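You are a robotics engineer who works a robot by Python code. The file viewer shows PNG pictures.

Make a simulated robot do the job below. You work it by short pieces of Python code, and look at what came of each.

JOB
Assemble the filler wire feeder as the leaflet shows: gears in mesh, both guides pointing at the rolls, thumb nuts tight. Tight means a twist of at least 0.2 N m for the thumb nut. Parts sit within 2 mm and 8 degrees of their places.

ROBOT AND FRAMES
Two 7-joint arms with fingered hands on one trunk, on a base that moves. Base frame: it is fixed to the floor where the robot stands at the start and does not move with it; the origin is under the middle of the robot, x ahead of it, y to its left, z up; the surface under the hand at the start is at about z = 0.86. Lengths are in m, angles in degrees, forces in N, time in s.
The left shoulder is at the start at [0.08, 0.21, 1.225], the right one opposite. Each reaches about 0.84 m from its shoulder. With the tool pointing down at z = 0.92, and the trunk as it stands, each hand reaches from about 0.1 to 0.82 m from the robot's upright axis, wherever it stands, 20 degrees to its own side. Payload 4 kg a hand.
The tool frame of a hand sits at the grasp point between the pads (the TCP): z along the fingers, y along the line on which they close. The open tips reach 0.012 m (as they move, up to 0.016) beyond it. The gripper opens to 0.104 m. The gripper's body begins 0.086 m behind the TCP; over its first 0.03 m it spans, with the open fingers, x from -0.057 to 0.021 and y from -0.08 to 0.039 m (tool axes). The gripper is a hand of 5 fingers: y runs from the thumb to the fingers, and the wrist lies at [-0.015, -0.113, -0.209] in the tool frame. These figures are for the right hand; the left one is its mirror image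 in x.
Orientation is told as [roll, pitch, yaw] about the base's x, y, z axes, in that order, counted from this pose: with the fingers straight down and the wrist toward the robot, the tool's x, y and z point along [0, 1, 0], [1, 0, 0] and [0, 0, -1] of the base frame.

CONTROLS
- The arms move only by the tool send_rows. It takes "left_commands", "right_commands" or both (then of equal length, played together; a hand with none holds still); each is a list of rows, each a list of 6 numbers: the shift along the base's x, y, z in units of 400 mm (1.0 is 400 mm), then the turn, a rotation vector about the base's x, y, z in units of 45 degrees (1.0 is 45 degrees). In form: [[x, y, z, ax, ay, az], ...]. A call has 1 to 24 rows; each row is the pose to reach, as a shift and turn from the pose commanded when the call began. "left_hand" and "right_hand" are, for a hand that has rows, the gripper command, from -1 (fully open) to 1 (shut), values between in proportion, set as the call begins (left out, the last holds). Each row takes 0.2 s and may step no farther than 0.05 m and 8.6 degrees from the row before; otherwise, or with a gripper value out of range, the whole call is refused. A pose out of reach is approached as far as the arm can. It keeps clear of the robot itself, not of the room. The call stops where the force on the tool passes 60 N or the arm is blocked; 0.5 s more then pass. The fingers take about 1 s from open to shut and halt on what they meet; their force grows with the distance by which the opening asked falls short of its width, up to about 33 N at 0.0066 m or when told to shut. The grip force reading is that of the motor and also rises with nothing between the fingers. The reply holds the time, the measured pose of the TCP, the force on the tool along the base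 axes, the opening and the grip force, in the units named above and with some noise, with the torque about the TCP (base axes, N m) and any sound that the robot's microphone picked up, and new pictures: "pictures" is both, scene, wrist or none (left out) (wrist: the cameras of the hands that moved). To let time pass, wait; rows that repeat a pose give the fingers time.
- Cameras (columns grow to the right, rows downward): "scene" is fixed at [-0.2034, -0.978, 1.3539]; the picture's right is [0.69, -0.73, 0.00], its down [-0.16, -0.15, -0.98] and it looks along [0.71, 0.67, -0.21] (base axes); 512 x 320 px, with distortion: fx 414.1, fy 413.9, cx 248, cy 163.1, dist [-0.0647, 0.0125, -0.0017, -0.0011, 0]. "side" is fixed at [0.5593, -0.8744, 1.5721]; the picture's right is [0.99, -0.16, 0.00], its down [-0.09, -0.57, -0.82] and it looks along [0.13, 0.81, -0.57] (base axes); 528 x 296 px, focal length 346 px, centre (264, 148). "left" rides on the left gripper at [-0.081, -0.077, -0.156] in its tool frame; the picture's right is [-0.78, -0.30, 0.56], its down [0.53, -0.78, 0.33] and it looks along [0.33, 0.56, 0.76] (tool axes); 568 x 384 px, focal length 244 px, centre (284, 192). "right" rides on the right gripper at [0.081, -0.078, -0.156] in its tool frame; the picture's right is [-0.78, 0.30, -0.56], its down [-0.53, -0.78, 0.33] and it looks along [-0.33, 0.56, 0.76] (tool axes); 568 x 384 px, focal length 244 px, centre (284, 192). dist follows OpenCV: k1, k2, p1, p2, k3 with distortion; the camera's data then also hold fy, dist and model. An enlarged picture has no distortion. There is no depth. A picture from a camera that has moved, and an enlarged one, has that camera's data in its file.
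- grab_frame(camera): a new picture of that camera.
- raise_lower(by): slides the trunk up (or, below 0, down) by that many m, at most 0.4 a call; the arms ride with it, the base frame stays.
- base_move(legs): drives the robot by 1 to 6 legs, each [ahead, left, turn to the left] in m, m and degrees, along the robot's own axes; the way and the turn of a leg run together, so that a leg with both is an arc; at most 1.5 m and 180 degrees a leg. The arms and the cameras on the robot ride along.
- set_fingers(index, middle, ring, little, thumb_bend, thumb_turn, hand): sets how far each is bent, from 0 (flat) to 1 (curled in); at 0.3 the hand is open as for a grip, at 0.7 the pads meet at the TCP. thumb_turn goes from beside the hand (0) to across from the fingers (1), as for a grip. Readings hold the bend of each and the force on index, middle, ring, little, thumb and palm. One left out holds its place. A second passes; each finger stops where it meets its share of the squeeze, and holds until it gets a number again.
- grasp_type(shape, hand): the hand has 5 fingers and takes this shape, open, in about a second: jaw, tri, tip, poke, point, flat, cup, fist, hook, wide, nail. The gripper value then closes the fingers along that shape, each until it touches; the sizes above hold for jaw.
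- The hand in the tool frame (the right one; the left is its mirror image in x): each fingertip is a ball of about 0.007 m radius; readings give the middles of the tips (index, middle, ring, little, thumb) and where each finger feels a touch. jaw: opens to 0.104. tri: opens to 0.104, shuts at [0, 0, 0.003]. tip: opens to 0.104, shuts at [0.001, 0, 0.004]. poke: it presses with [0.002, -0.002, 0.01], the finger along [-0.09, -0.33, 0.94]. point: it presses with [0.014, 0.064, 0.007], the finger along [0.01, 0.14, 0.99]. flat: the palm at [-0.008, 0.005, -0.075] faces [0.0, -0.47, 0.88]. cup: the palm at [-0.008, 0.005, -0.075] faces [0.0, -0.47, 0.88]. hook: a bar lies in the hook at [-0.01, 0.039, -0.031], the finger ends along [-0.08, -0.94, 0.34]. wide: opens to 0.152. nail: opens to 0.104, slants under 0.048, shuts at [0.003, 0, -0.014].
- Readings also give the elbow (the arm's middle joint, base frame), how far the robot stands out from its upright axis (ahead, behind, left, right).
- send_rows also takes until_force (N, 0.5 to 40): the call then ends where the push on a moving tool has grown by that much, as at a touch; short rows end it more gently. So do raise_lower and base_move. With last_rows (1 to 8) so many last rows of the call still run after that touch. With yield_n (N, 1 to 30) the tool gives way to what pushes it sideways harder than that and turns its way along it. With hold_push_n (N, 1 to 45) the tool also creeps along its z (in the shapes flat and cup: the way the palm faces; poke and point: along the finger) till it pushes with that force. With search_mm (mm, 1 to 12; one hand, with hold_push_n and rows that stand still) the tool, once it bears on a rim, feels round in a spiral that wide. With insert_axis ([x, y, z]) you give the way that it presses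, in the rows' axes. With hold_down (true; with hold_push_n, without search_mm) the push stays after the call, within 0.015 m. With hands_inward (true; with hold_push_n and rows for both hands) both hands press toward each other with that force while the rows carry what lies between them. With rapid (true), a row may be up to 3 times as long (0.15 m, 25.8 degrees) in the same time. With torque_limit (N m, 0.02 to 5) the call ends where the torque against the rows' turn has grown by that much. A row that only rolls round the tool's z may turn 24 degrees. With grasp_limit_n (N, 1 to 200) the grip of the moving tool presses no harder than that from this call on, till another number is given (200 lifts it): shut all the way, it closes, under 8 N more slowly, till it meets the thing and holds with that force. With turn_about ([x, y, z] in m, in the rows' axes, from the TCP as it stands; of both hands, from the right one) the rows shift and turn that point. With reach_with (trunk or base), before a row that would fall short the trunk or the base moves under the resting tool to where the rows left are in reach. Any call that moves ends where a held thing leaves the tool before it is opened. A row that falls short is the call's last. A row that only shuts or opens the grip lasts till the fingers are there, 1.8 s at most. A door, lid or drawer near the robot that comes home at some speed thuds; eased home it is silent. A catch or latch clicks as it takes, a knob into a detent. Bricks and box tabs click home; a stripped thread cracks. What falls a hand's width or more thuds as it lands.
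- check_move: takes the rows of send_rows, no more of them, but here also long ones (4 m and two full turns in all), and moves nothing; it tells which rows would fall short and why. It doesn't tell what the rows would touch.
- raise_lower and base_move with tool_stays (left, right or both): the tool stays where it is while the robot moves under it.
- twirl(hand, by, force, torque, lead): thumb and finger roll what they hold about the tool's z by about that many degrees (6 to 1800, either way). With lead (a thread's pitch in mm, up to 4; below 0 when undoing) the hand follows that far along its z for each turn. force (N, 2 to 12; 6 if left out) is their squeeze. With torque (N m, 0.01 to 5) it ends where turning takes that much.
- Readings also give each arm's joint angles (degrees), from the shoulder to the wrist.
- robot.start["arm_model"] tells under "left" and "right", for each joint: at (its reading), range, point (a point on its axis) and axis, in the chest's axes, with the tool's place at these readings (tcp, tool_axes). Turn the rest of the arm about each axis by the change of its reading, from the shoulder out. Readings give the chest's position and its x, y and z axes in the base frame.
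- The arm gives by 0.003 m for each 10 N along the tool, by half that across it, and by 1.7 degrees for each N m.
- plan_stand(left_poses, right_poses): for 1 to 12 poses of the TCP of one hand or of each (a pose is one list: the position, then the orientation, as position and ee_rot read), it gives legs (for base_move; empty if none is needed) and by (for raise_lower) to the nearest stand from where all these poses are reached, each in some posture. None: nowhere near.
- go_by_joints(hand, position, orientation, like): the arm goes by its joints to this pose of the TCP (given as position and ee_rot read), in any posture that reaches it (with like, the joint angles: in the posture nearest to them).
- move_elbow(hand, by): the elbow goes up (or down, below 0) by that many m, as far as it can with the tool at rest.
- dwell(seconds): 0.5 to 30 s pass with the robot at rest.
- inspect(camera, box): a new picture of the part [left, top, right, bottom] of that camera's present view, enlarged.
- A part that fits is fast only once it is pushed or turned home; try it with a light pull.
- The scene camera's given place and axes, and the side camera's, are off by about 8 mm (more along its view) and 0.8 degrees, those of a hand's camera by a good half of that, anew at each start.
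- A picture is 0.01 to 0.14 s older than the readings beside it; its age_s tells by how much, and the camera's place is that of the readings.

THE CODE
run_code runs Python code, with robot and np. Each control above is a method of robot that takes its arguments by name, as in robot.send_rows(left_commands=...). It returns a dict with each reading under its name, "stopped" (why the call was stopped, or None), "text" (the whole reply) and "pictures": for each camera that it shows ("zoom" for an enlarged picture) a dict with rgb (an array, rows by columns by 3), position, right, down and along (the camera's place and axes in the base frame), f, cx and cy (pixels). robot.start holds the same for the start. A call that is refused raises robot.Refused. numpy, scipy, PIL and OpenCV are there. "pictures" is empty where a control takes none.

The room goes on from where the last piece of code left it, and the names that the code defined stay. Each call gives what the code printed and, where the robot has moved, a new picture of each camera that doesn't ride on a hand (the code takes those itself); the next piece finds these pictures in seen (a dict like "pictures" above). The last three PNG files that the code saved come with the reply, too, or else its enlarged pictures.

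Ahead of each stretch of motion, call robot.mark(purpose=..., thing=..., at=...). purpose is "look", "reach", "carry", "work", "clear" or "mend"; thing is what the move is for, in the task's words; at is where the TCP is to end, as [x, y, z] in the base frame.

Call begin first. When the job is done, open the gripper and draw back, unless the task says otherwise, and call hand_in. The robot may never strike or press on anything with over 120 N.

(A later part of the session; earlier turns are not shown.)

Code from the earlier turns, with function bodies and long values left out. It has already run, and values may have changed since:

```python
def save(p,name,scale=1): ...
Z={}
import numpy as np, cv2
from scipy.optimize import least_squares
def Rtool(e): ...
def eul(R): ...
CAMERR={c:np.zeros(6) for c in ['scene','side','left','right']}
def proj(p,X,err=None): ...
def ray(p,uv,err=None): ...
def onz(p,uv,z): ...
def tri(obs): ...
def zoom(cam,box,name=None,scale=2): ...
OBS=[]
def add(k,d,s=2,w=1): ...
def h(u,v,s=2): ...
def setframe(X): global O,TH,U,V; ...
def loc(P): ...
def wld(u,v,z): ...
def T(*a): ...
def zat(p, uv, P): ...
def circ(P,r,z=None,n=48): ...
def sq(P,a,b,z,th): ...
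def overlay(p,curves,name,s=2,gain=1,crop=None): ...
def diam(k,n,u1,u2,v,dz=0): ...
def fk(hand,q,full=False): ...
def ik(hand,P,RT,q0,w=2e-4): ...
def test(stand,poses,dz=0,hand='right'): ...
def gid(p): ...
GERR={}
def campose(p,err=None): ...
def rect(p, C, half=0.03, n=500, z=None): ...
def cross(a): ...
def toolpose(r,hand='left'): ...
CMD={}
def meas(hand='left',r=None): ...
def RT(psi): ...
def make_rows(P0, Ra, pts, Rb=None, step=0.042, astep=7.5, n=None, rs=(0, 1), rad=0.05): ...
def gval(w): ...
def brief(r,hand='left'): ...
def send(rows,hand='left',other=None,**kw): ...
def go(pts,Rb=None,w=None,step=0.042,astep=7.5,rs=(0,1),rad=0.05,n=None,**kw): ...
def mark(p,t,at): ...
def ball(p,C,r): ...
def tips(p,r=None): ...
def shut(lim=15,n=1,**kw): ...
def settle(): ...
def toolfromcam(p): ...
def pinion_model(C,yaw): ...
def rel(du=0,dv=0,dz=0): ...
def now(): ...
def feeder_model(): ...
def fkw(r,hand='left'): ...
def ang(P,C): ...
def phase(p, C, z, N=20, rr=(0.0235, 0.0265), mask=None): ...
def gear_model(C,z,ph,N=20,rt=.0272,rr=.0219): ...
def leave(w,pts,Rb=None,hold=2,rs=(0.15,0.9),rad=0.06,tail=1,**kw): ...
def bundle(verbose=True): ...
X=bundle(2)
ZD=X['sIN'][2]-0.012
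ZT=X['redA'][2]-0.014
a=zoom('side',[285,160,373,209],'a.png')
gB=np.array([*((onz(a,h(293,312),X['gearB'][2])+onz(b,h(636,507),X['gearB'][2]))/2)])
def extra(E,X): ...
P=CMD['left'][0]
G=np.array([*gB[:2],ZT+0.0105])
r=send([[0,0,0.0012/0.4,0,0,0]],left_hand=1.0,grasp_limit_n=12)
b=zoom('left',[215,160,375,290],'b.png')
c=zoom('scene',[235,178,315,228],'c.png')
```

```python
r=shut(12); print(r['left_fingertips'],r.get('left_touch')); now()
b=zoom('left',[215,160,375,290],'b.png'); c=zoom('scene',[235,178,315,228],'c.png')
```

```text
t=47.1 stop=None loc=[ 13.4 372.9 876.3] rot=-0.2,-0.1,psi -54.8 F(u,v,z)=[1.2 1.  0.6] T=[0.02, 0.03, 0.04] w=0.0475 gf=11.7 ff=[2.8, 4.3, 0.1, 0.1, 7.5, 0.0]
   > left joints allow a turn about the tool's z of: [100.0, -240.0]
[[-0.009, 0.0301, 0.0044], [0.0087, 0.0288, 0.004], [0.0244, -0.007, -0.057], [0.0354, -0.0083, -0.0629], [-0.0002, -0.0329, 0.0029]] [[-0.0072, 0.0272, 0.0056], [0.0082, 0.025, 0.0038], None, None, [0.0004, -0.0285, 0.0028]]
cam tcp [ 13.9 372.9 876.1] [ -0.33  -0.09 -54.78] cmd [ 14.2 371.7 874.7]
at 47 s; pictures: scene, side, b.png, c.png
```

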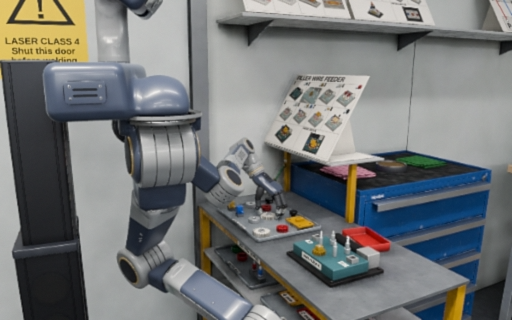

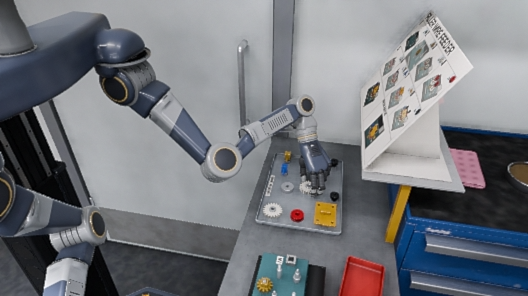

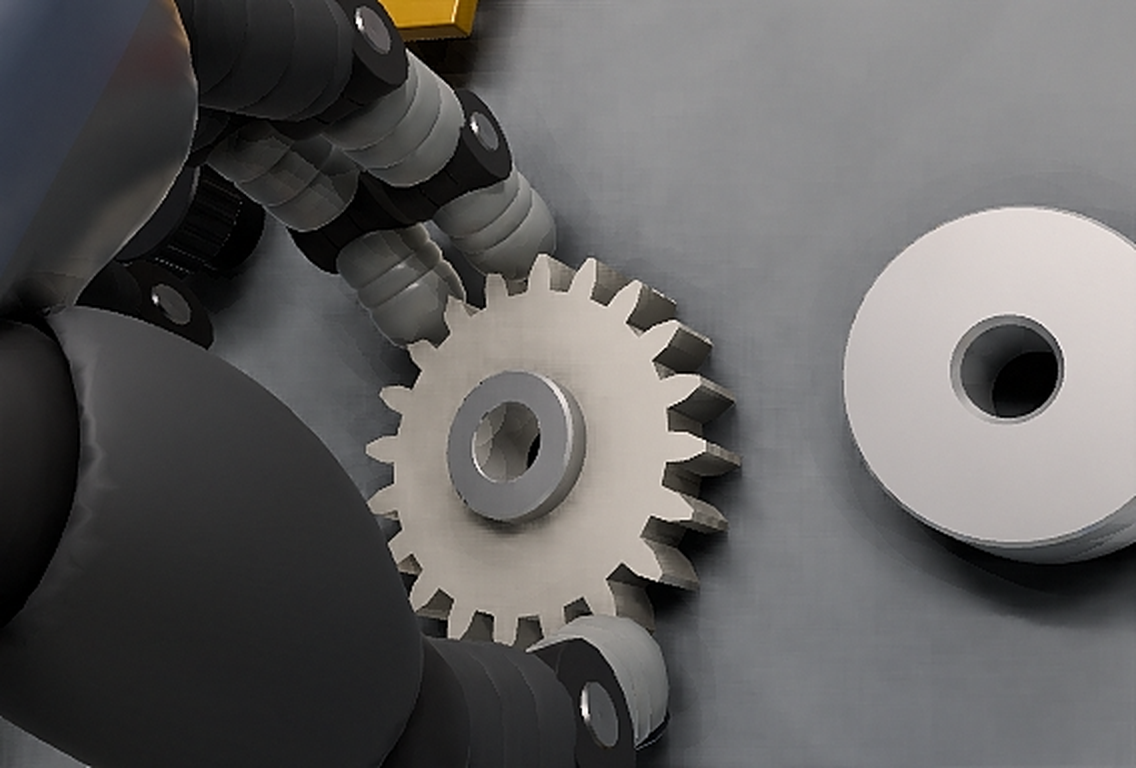

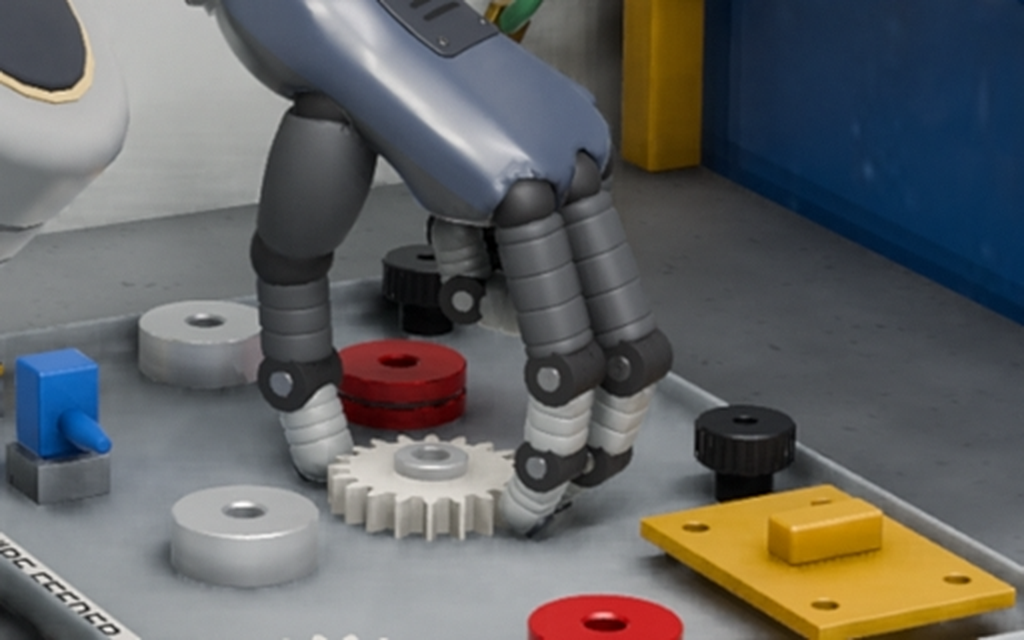

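```python
def carry(hov,psi,zc=0.998,rs=(0.15,0.85),tail=1,rad=0.07,back=None,**kw):
    P=CMD['left'][0]; p1=np.array([P[0],P[1],zc])
    rows=make_rows(*CMD['left'],[p1,[hov[0],hov[1],zc],hov] if back is None else [np.array([P[0],P[1],back[0]]),p1-back[1]*U,[hov[0],hov[1],zc],hov],RT(psi),rs=rs,rad=rad,step=0.038)
    return send(rows+[rows[-1]]*tail,**kw)
def tooloff(psi,x=0,y=0): return RT(psi)@np.array([x,y,0])*1e-3
hov=np.array([*X['P1'][:2],0.963])-tooloff(-66.2,0,-1.5)
mark('carry','gear',[*hov[:2],ZD+0.0125])
r=carry(hov,-66.2); Pn,Rn=now(); print(r['left_fingertips'],r['left_joint angles'])
def views(tag,hb=[215,160,375,290]):
    Z[tag]=zoom('left',hb,'a.png'); Z[tag+'d']=zoom('side',[234,247,322,296],'b.png'); Z[tag+'s']=zoom('scene',[297,215,367,258],'c.png')
views('g1')
```

```text
t=51.3 stop=None loc=[-21.5  31.5 963.6] rot=0.0,-0.2,psi -66.3 F(u,v,z)=[ 0.4 -0.5  0.1] T=[0.0, 0.02, -0.03] w=0.0431 gf=12.1 ff=[4.6, 8.0, 0.1, 0.0, 12.3, 0.0]
   > left joints allow a turn about the tool's z of: [110.0, -50.0]
cam tcp [-22.   30.9 963.3] [ -0.09  -0.17 -66.2 ] cmd [-19.1  28.6 963. ]
[[-0.0095, 0.029, 0.004], [0.009, 0.0274, 0.0047], [0.0253, -0.0045, -0.0662], [0.0366, -0.006, -0.0703], [-0.0001, -0.032, 0.0041]] [-57.9, 81.3, 91.1, 87.0, -44.1, -89.8, -92.2]
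at 51 s; pictures: scene, side, a.png, b.png, c.png
```

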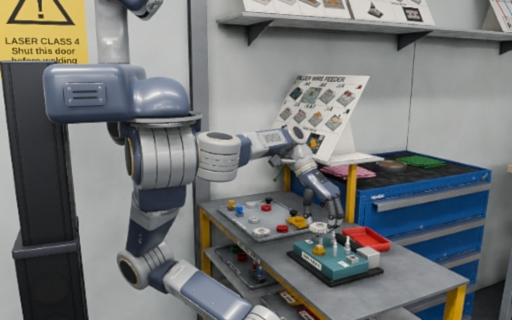

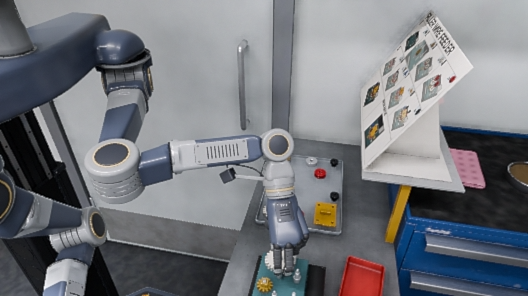

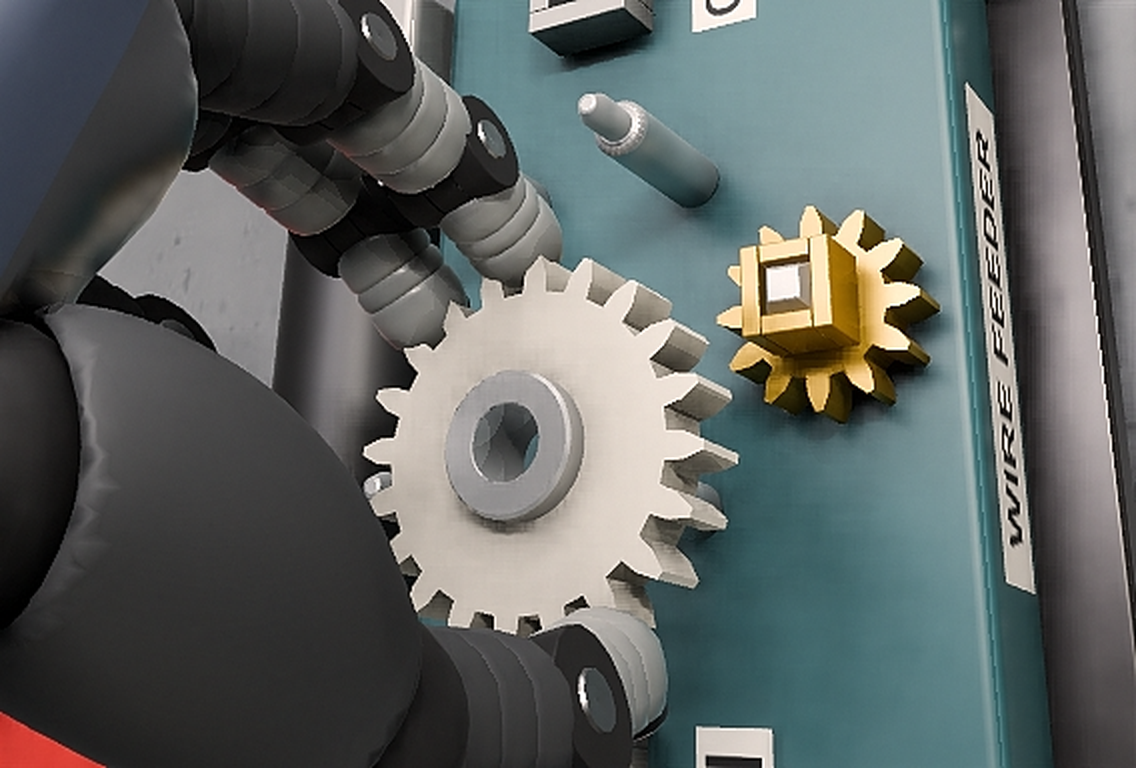

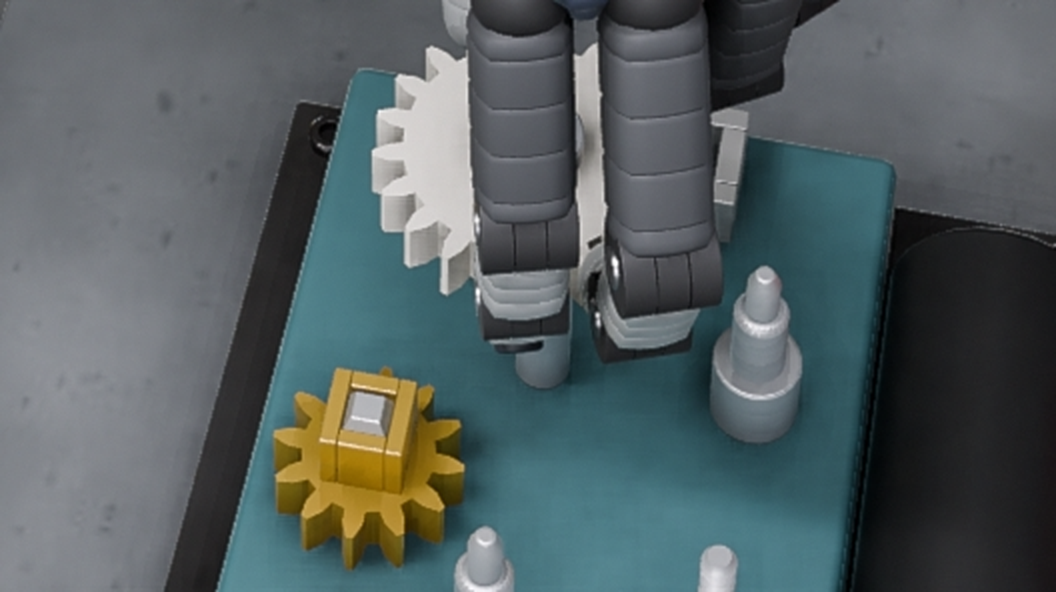

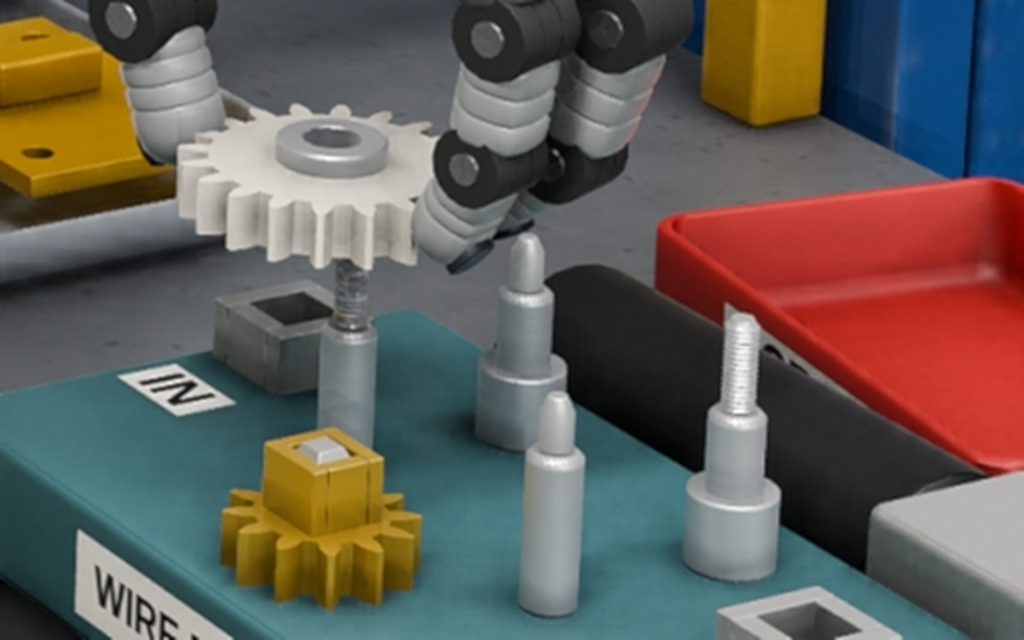

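```python
def fixpose(p,feats,s=2):
    g=gid(p); P=np.array([X[n] if isinstance(n,str) else n for n,_ in feats]); uv=np.array([h(*u,s) for _,u in feats])
    f=lambda e: np.r_[((proj(p,P,CAMERR[p['cam']]+e)-uv)/0.6).ravel(),e[:3]/0.001,e[3:]/np.radians(0.1)]
    so=least_squares(f,np.zeros(6),x_scale=1e-3); GERR[g]=so.x; d=campose(p)[1]@so.x[:3]
    print('pose fix',np.round(np.array([d@U,d@V,d[2]])*1000,1),np.round(np.degrees(so.x[3:]),2),'res',np.round(so.fun[:-6]*0.6,1))
def trir(*o):
    ob=[(p,h(*uv)) for p,uv in o]; P=tri(ob); print('tri',np.round(loc(P)*1000,1),[np.round(proj(p,P)-uv,1) for p,uv in ob]); return P
fixpose(Z['g1'],[('shaft',(783,283)),('P3',(589,103)),('P2',(372,487))])
Q=trir((Z['g1'],(505,441)),(Z['g1s'],(332,137))); print(loc(X['P1'])*1000)
print(phase(Z['g1'],Q,Q[2]-.004))
def pin_model(ph): return (gear_model(X['shaft'],ZD+.010,ph,12,.017,.0119),(0,0,255))
cur=[gear_model(Q,Q[2]-.004,-3.24),circ(Q,.005),circ(Q,.010),pin_model(0)]+feeder_model()
overlay(Z['g1'],cur,'a.png'); overlay(Z['g1d'],cur,'b.png'); overlay(Z['g1s'],cur,'c.png')
```

```text
pose fix [-0.4 -0.1 -0.3] [ 0.01  0.02 -0.04] res [ 0.3  0.1 -0.7 -0.   0.4 -0.1]
tri [-23.7  31.2 963.9] [array([-0.2, -0.1]), array([-0.1,  0.1])]
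[-19.6753  29.977  944.8438]
[(np.float64(-4.0), 20), (np.float64(-3.1), 35), (np.float64(-3.8), 37), (np.float64(-2.8), 41)]
at 51 s; pictures: a.png, b.png, c.png
```

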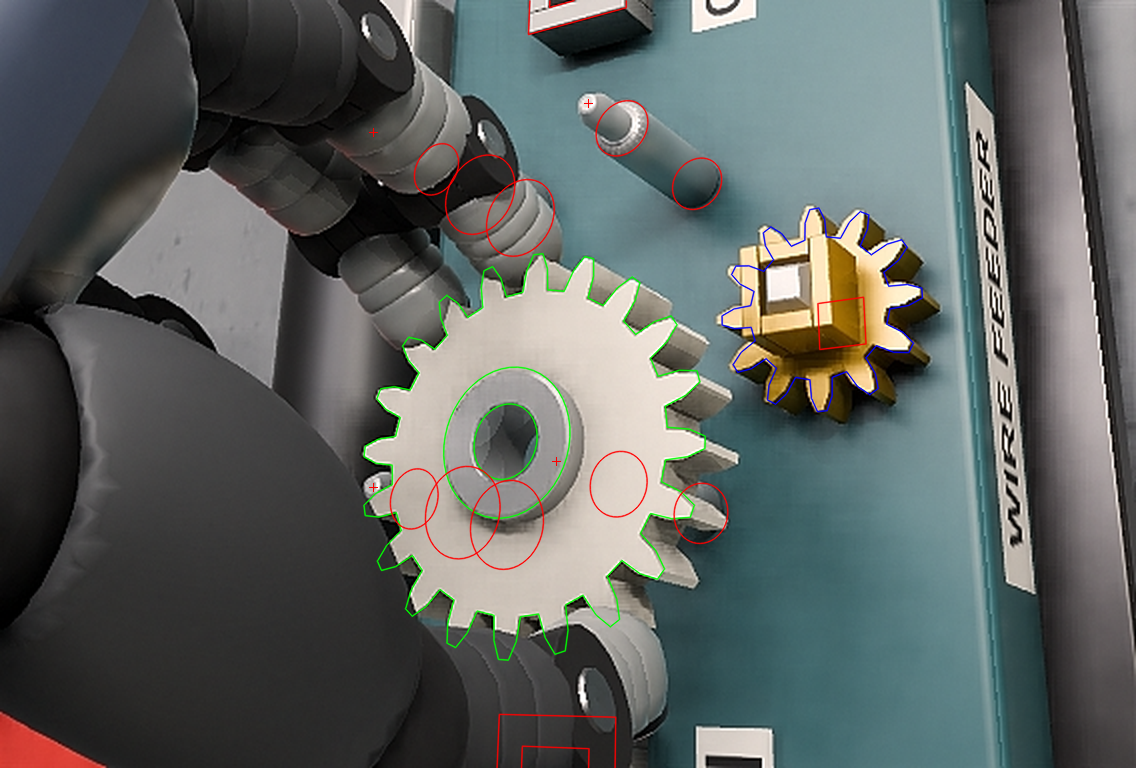

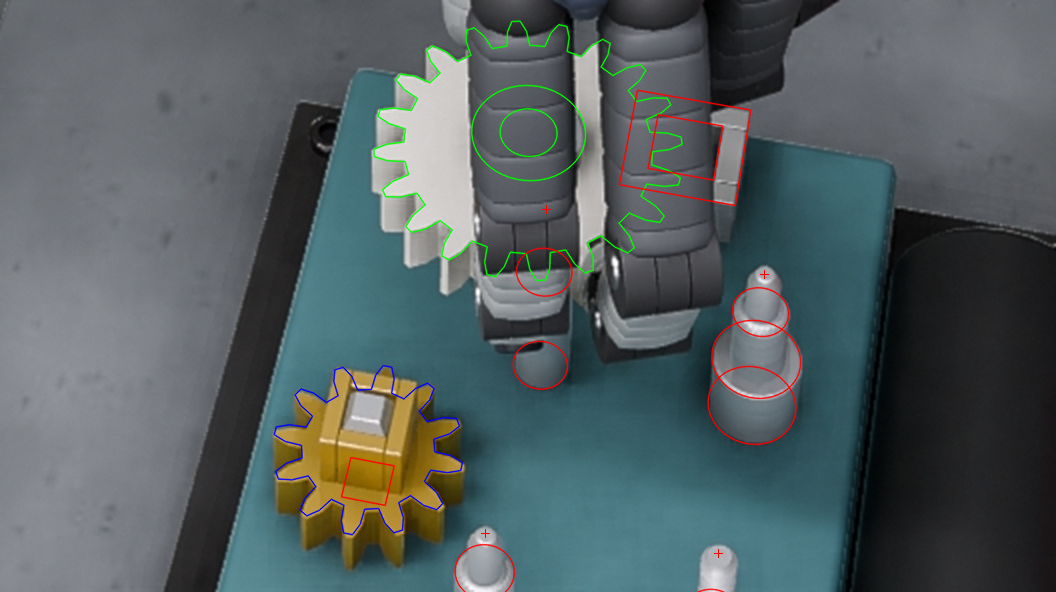

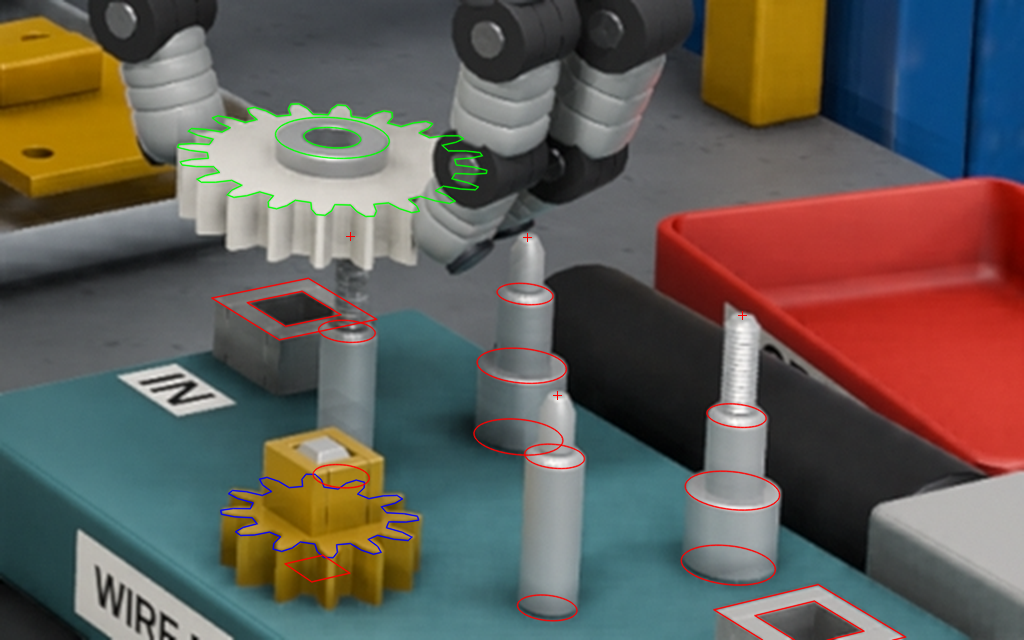

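```python
def toolfix(p):
    P,R=toolfromcam(p); return P+campose(p)[1]@GERR.get(gid(p),np.zeros(6))[:3],R
Pf,Rf=toolfix(Z['g1']); Qt=Rf.T@(Q-Pf); print(Qt*1000)
tgt=np.array([*X['P1'][:2],0])-RT(-66.2)@Qt; tgt[2]=0.9595
r=go([tgt],n=3); Pn,Rn=now(); print(loc(Pn+Rn@Qt)*1000)
views('g2')
```

```text
[-1.0275 -0.8694 -0.9459]
t=52.4 stop=None loc=[-20.6  31.  960.1] rot=0.0,-0.1,psi -66.3 F(u,v,z)=[-0.5  0.7 -0.1] T=[0.02, 0.01, -0.03] w=0.0431 gf=12.0 ff=[5.4, 8.2, 0.0, 0.0, 12.3, 0.1]
   > left joints allow a turn about the tool's z of: [110.0, -50.0]
cam tcp [-20.5  30.7 961.6] [ -0.11  -0.2  -66.14] cmd [-18.4  29.6 959.5]
[-21.7513  31.0536 962.5568]
at 52 s; pictures: scene, side, a.png, b.png, c.png
```

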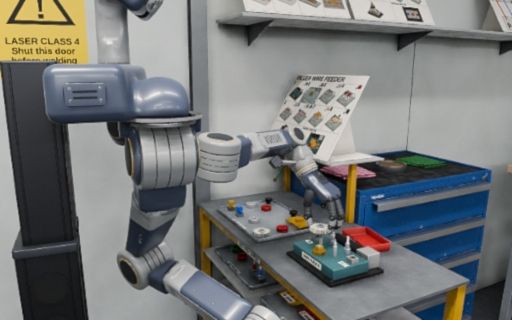

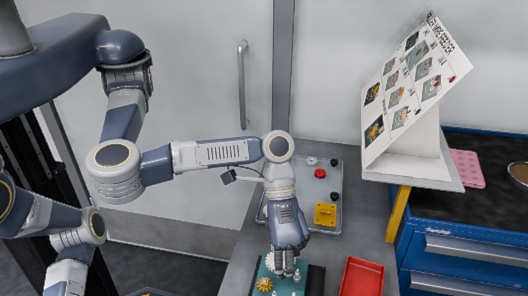

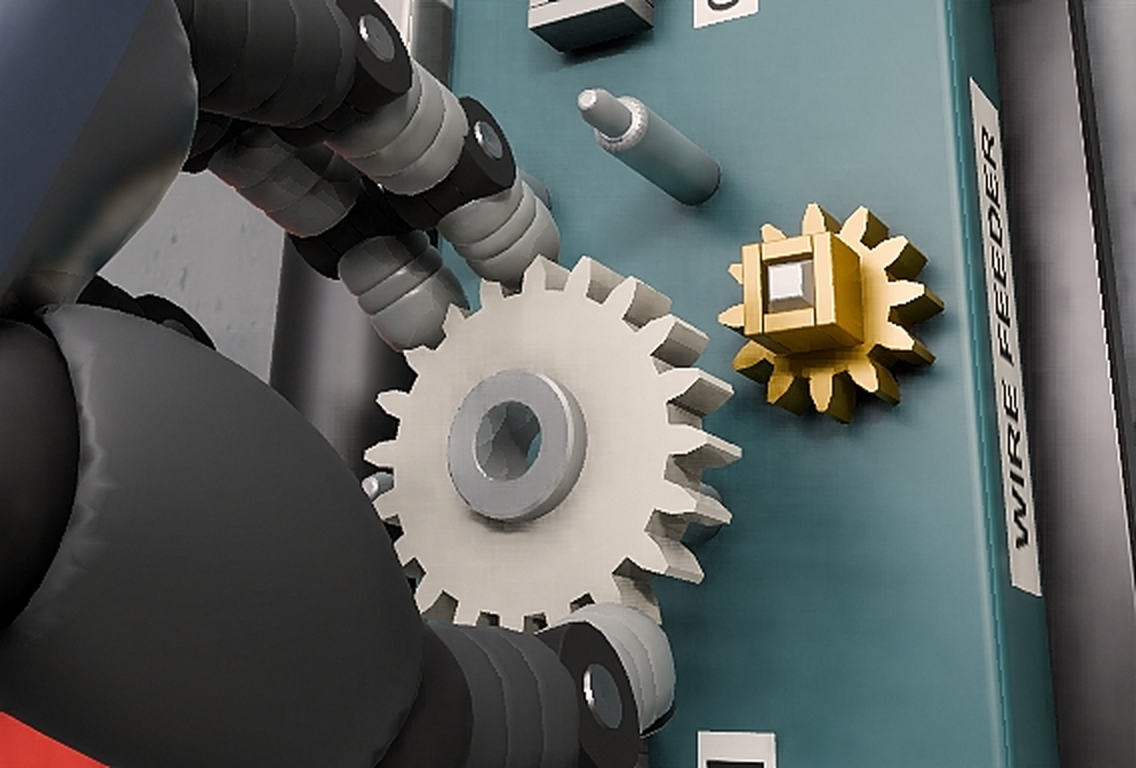

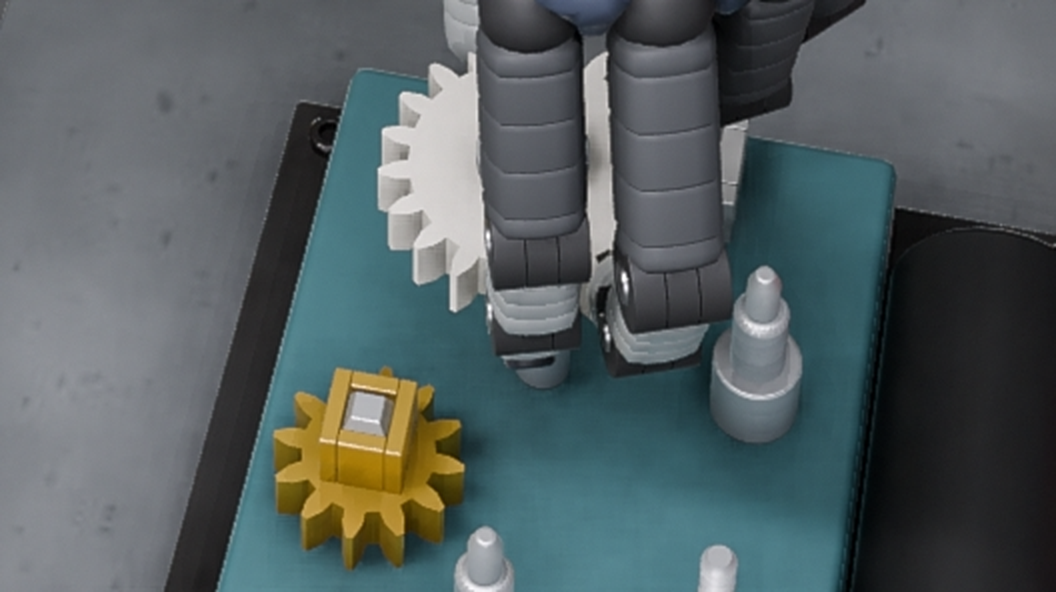

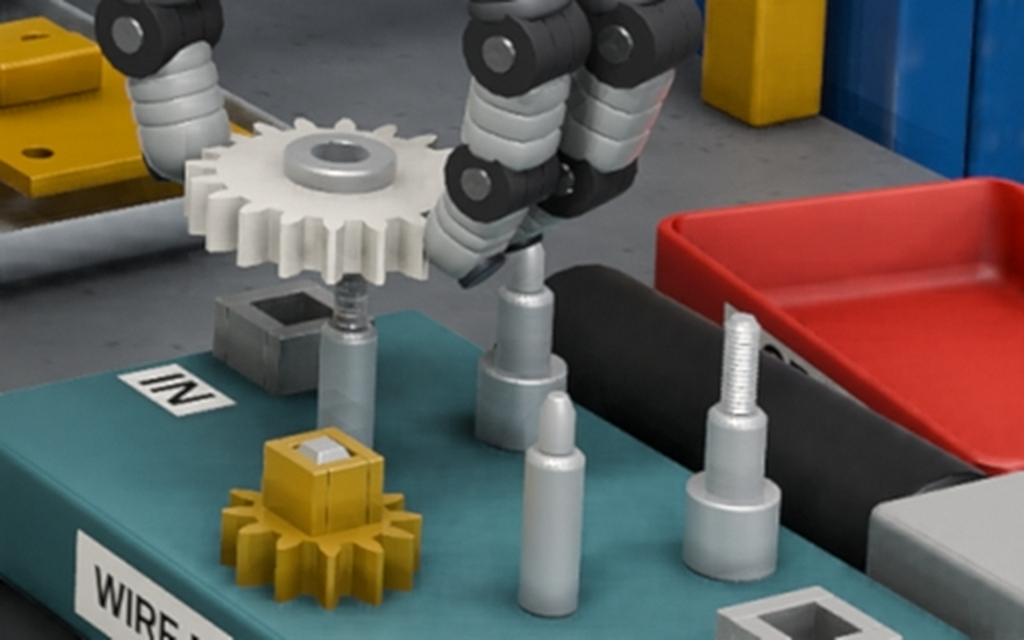

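```python
fixpose(Z['g2'],[('shaft',(786,281)),('P3',(587,98)),('P2',(370,487))])
Q=trir((Z['g2'],(508,440)),(Z['g2s'],(341,152))); print(phase(Z['g2'],Q,Q[2]-.004))
d=(loc(X['P1'])-loc(Q))*1000; print(d)
du,dv=0.8*d[0],0.8*d[1]
dz=(ZD+0.014-Q[2])*1000-2.5; print(dz)
r=go([rel(du,dv,-3),rel(du,dv,dz)],step=0.005,rad=0.002,until_force=4); Pn,Rn=now(); print('bore top',loc(Pn+Rn@Qt)*1000,'seat',ZD+0.014)
views('g3')
```

```text
pose fix [-0.6 -0.4 -0.9] [0.01 0.04 0.01] res [-0.1 -0.1  0.3  0.3 -0.  -0.1]
tri [-22.3  30.4 961.1] [array([-0.6, -0.2]), array([-0.4,  0.3])]
[(np.float64(-1.8), 18), (np.float64(-1.9), 33), (np.float64(-2.6), 36), (np.float64(-1.4), 41)]
[  2.5963  -0.4096 -16.2125]
-50.81008879668841
t=56.0 stop=stopped in row 13 (left hand): the force on the tool changed by as much as was asked; the commanded pose now lies on the row's line, as far along as the tool got loc=[-16.7  29.5 912.9] rot=0.0,-0.2,psi -66.3 F(u,v,z)=[ 0.5  0.9 -0.7] T=[-0.01, 0.06, 0.03] w=0.0431 gf=12.1 ff=[5.5, 8.5, 0.0, 0.0, 13.2, 0.1]
   > left joints allow a turn about the tool's z of: [110.0, -50.0]
   > stopped in row 13 (left hand): the force on the tool changed by as much as was asked; the commanded pose now lies on the row's line, as far along as the tool got
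cam tcp [-16.4  30.2 912.1] [ -0.08  -0.17 -66.11] cmd [-16.7  29.5 912.9]
bore top [-17.6978  30.627  913.0609] seat 0.9127462512735782
at 56 s; pictures: scene, side, a.png, b.png, c.png
```

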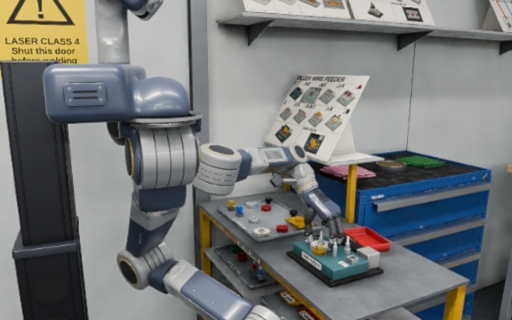

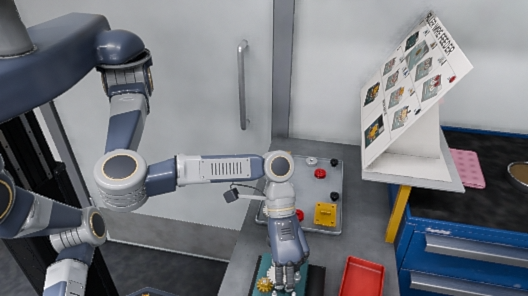

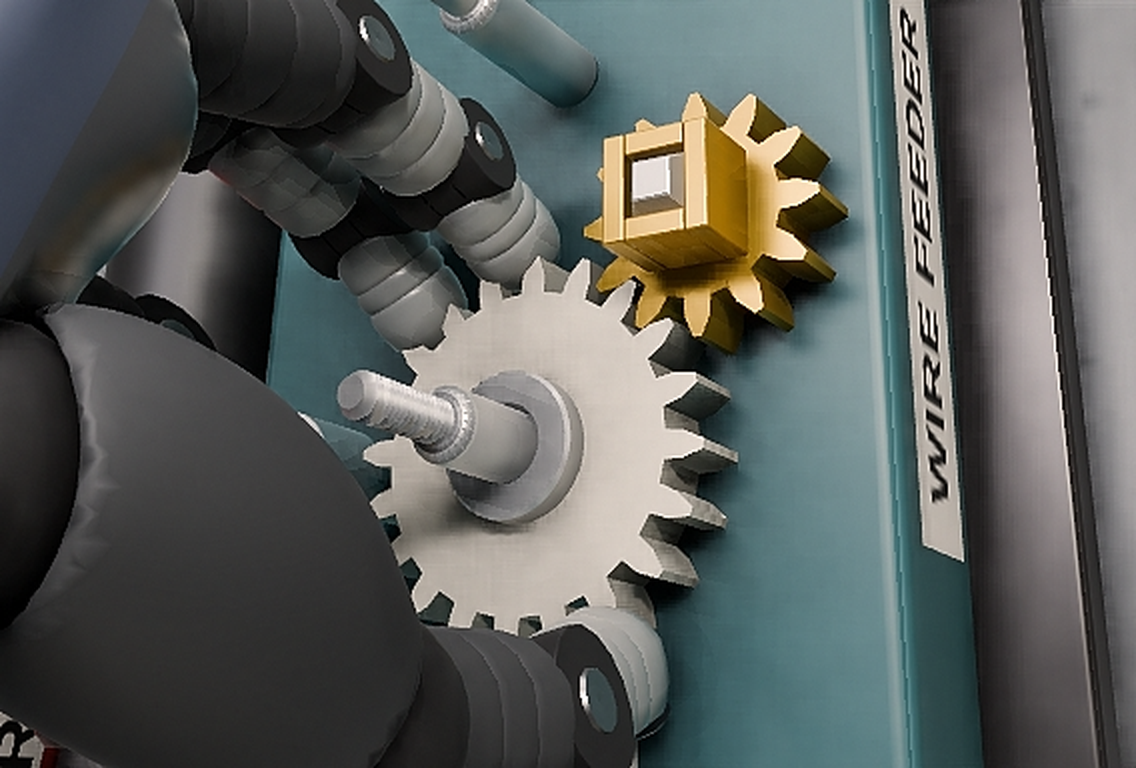

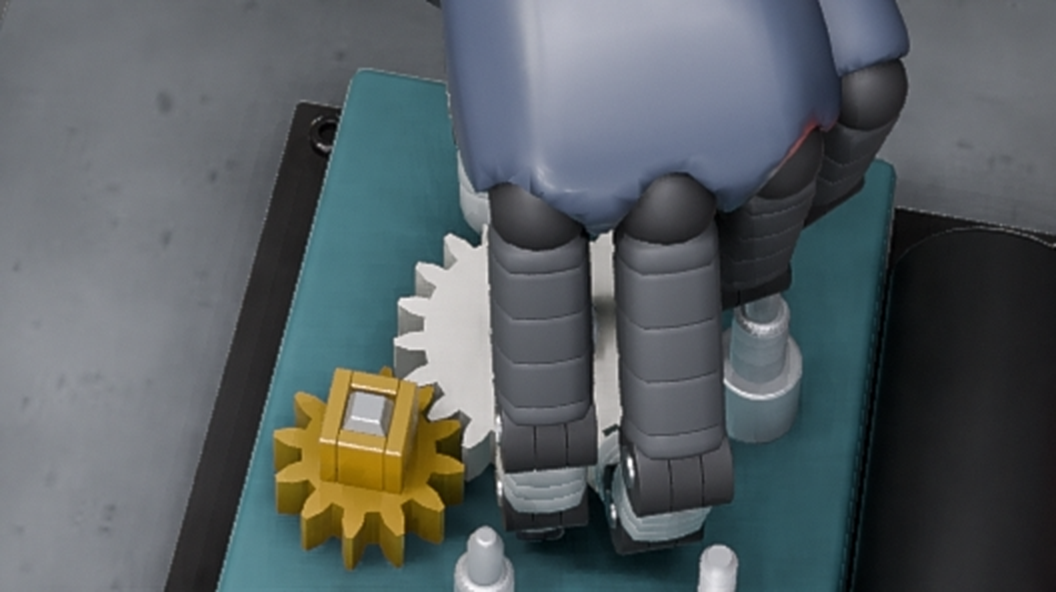

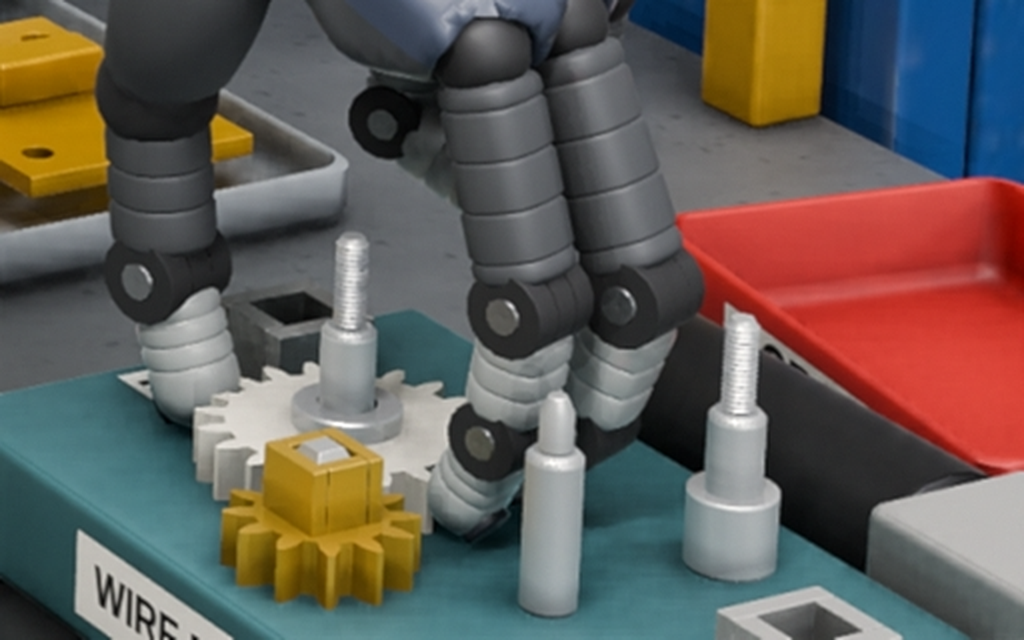

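```python
P=CMD['left'][0]
mark('clear','gear',[P[0],P[1],0.97])
send([[0.]*6],left_hand=gval(0.062))
hov=np.array([*X['gearA'][:2],0.893])-tooloff(47.3,0,-0.5)
mark('reach','gear',hov)
rows=make_rows(*CMD['left'],[[P[0],P[1],0.995],[hov[0],hov[1],0.98],hov],RT(47.3),rs=(0.17,0.86),rad=0.055,astep=8.3); print(len(rows))
print(robot.check_move(left_commands=rows)['text'])
```

```text
t=57.5 stop=None loc=[-16.7  29.3 912.5] rot=0.0,-0.2,psi -66.3 F(u,v,z)=[0.  0.5 1.2] T=[-0.03, -0.01, -0.01] w=0.0654 gf=9.8 ff=[0.0, 0.6, 0.0, 0.0, 0.4, 0.0]
   > left joints allow a turn about the tool's z of: [110.0, -50.0]
19
every row is in reach
left fingertips at the last pose, as now bent (base frame): [[0.727, -0.191, 0.887], [0.723, -0.174, 0.887], [0.672, -0.18, 0.948], [0.666, -0.171, 0.954], [0.654, -0.217, 0.888]]
at 57 s; pictures: scene, side
```

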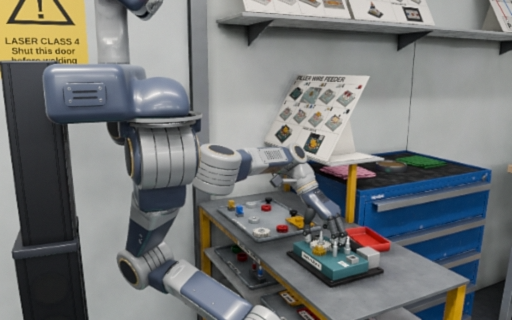

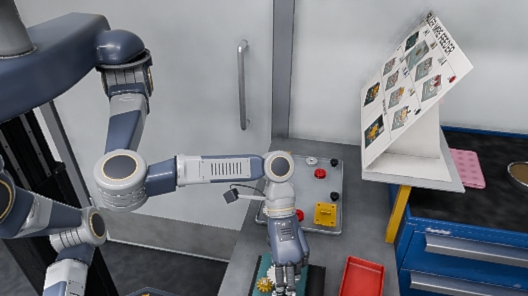

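```python
r=send(rows+[rows[-1]]); Pn,Rn=now(); print(r['left_fingertips'],loc(r['left_elbow']))
b=zoom('left',[215,160,375,290]); overlay(b,tips(b)+[X['gearA']],'a.png')
zoom('side',[234,247,322,296],'b.png');
```

```text
t=58.3 stop=stopped in row 2 (left hand): the held thing left the tool; the commanded pose is now the measured one loc=[-17.6  31.  915.7] rot=0.0,-0.2,psi -66.3 F(u,v,z)=[ 0.  -0.6 -0.2] T=[-0.01, -0.02, 0.01] w=0.0654 gf=0.1 ff=[0.1, 0.0, 0.0, 0.1, 0.1, 0.1]
   > left joints allow a turn about the tool's z of: [110.0, -50.0]
   > stopped in row 2 (left hand): the held thing left the tool; the commanded pose is now the measured one
cam tcp [-19.1  32.7 915.9] [ -0.14  -0.24 -66.17] cmd [-17.6  31.  915.7]
[[-0.0083, 0.0392, 0.0042], [0.0089, 0.0387, 0.0044], [0.0247, -0.0069, -0.0551], [0.0361, -0.0077, -0.0622], [0.0009, -0.0412, 0.0029]] [-0.3164  0.0021  1.1488]
at 58 s; pictures: scene, side, a.png, b.png
```

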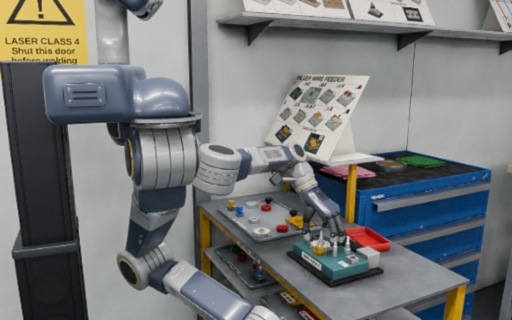

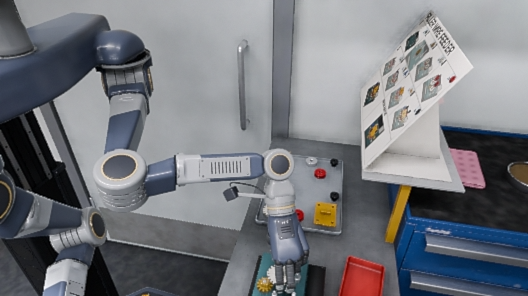

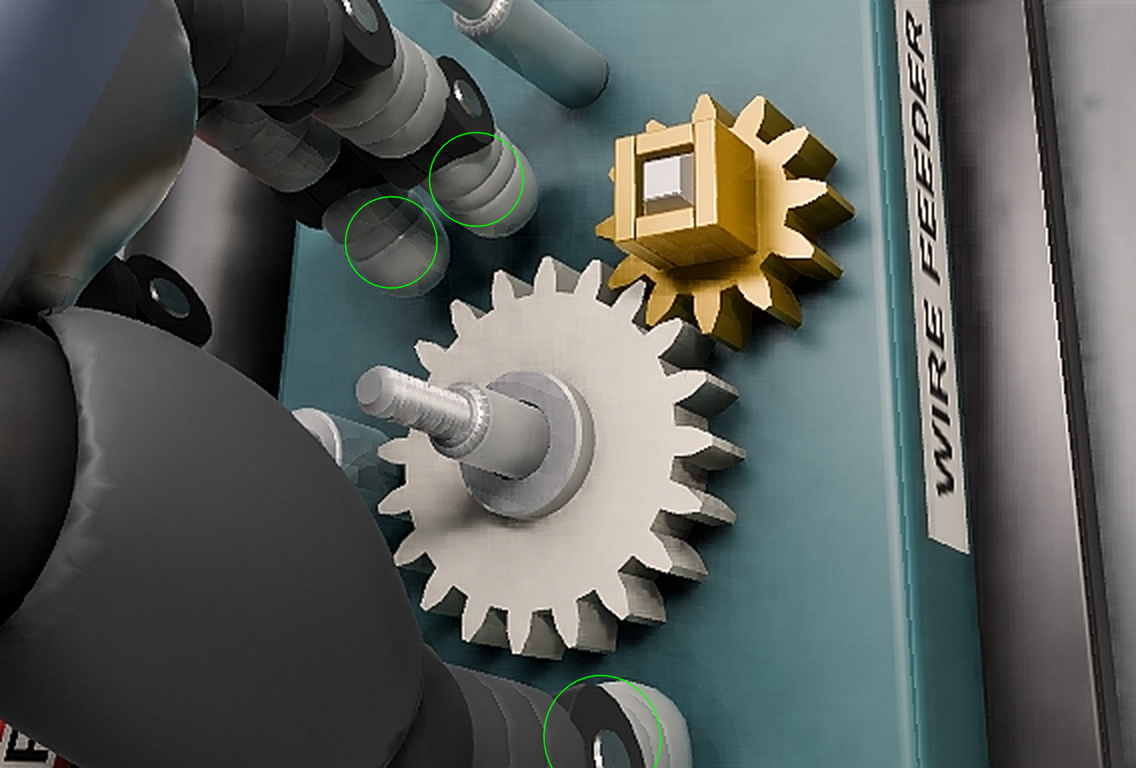

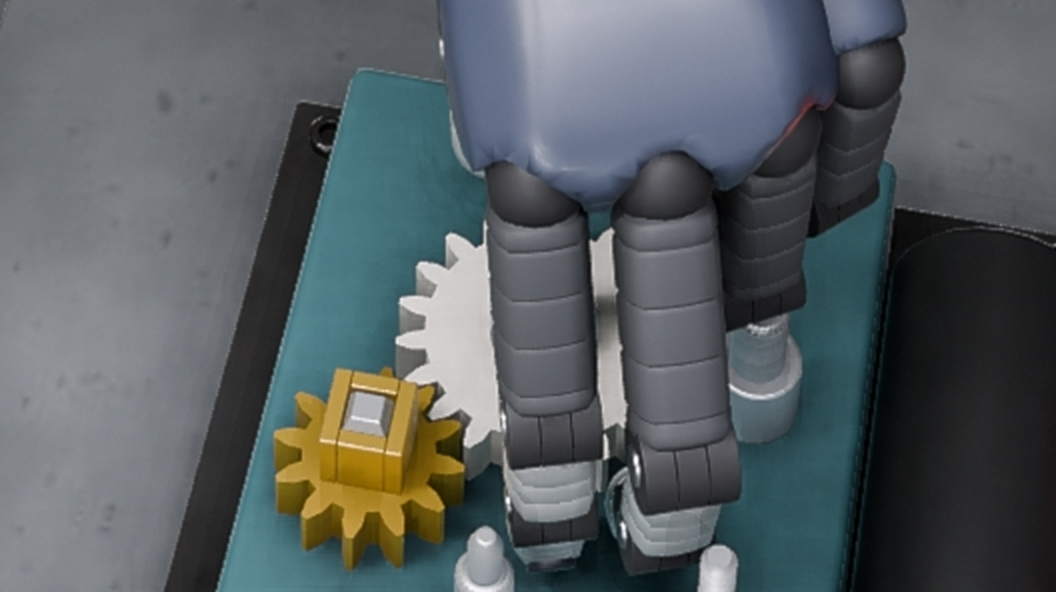

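```python
P=CMD['left'][0]
rows=make_rows(*CMD['left'],[[P[0],P[1],0.995],[hov[0],hov[1],0.98],hov],RT(47.3),rs=(0.17,0.86),rad=0.055,astep=8.3)
r=send(rows+[rows[-1]]); Pn,Rn=now(); print(r['left_fingertips'],loc(r['left_elbow']))
b=zoom('left',[215,160,375,290]); overlay(b,tips(b)+[X['gearA']],'a.png')
zoom('side',[234,247,322,296],'b.png');
```

```text
t=62.7 stop=None loc=[-77.7 254.7 892.8] rot=0.0,0.2,psi 47.3 F(u,v,z)=[ 0.5 -0.4 -0.2] T=[0.0, 0.0, 0.0] w=0.0638 gf=0.2 ff=[0.0, 0.0, 0.1, 0.0, 0.0, 0.1]
   > left joints allow a turn about the tool's z of: [170.0, -160.0]
cam tcp [-78.1 255.1 892.3] [ 0.06  0.38 47.31] cmd [-76.  255.3 893. ]
[[-0.0091, 0.038, 0.0045], [0.0093, 0.0373, 0.004], [0.0247, -0.0069, -0.0551], [0.0372, -0.0078, -0.0616], [0.0005, -0.0395, 0.0027]] [-0.3865 -0.0206  1.1403]
at 63 s; pictures: scene, side, a.png, b.png
```

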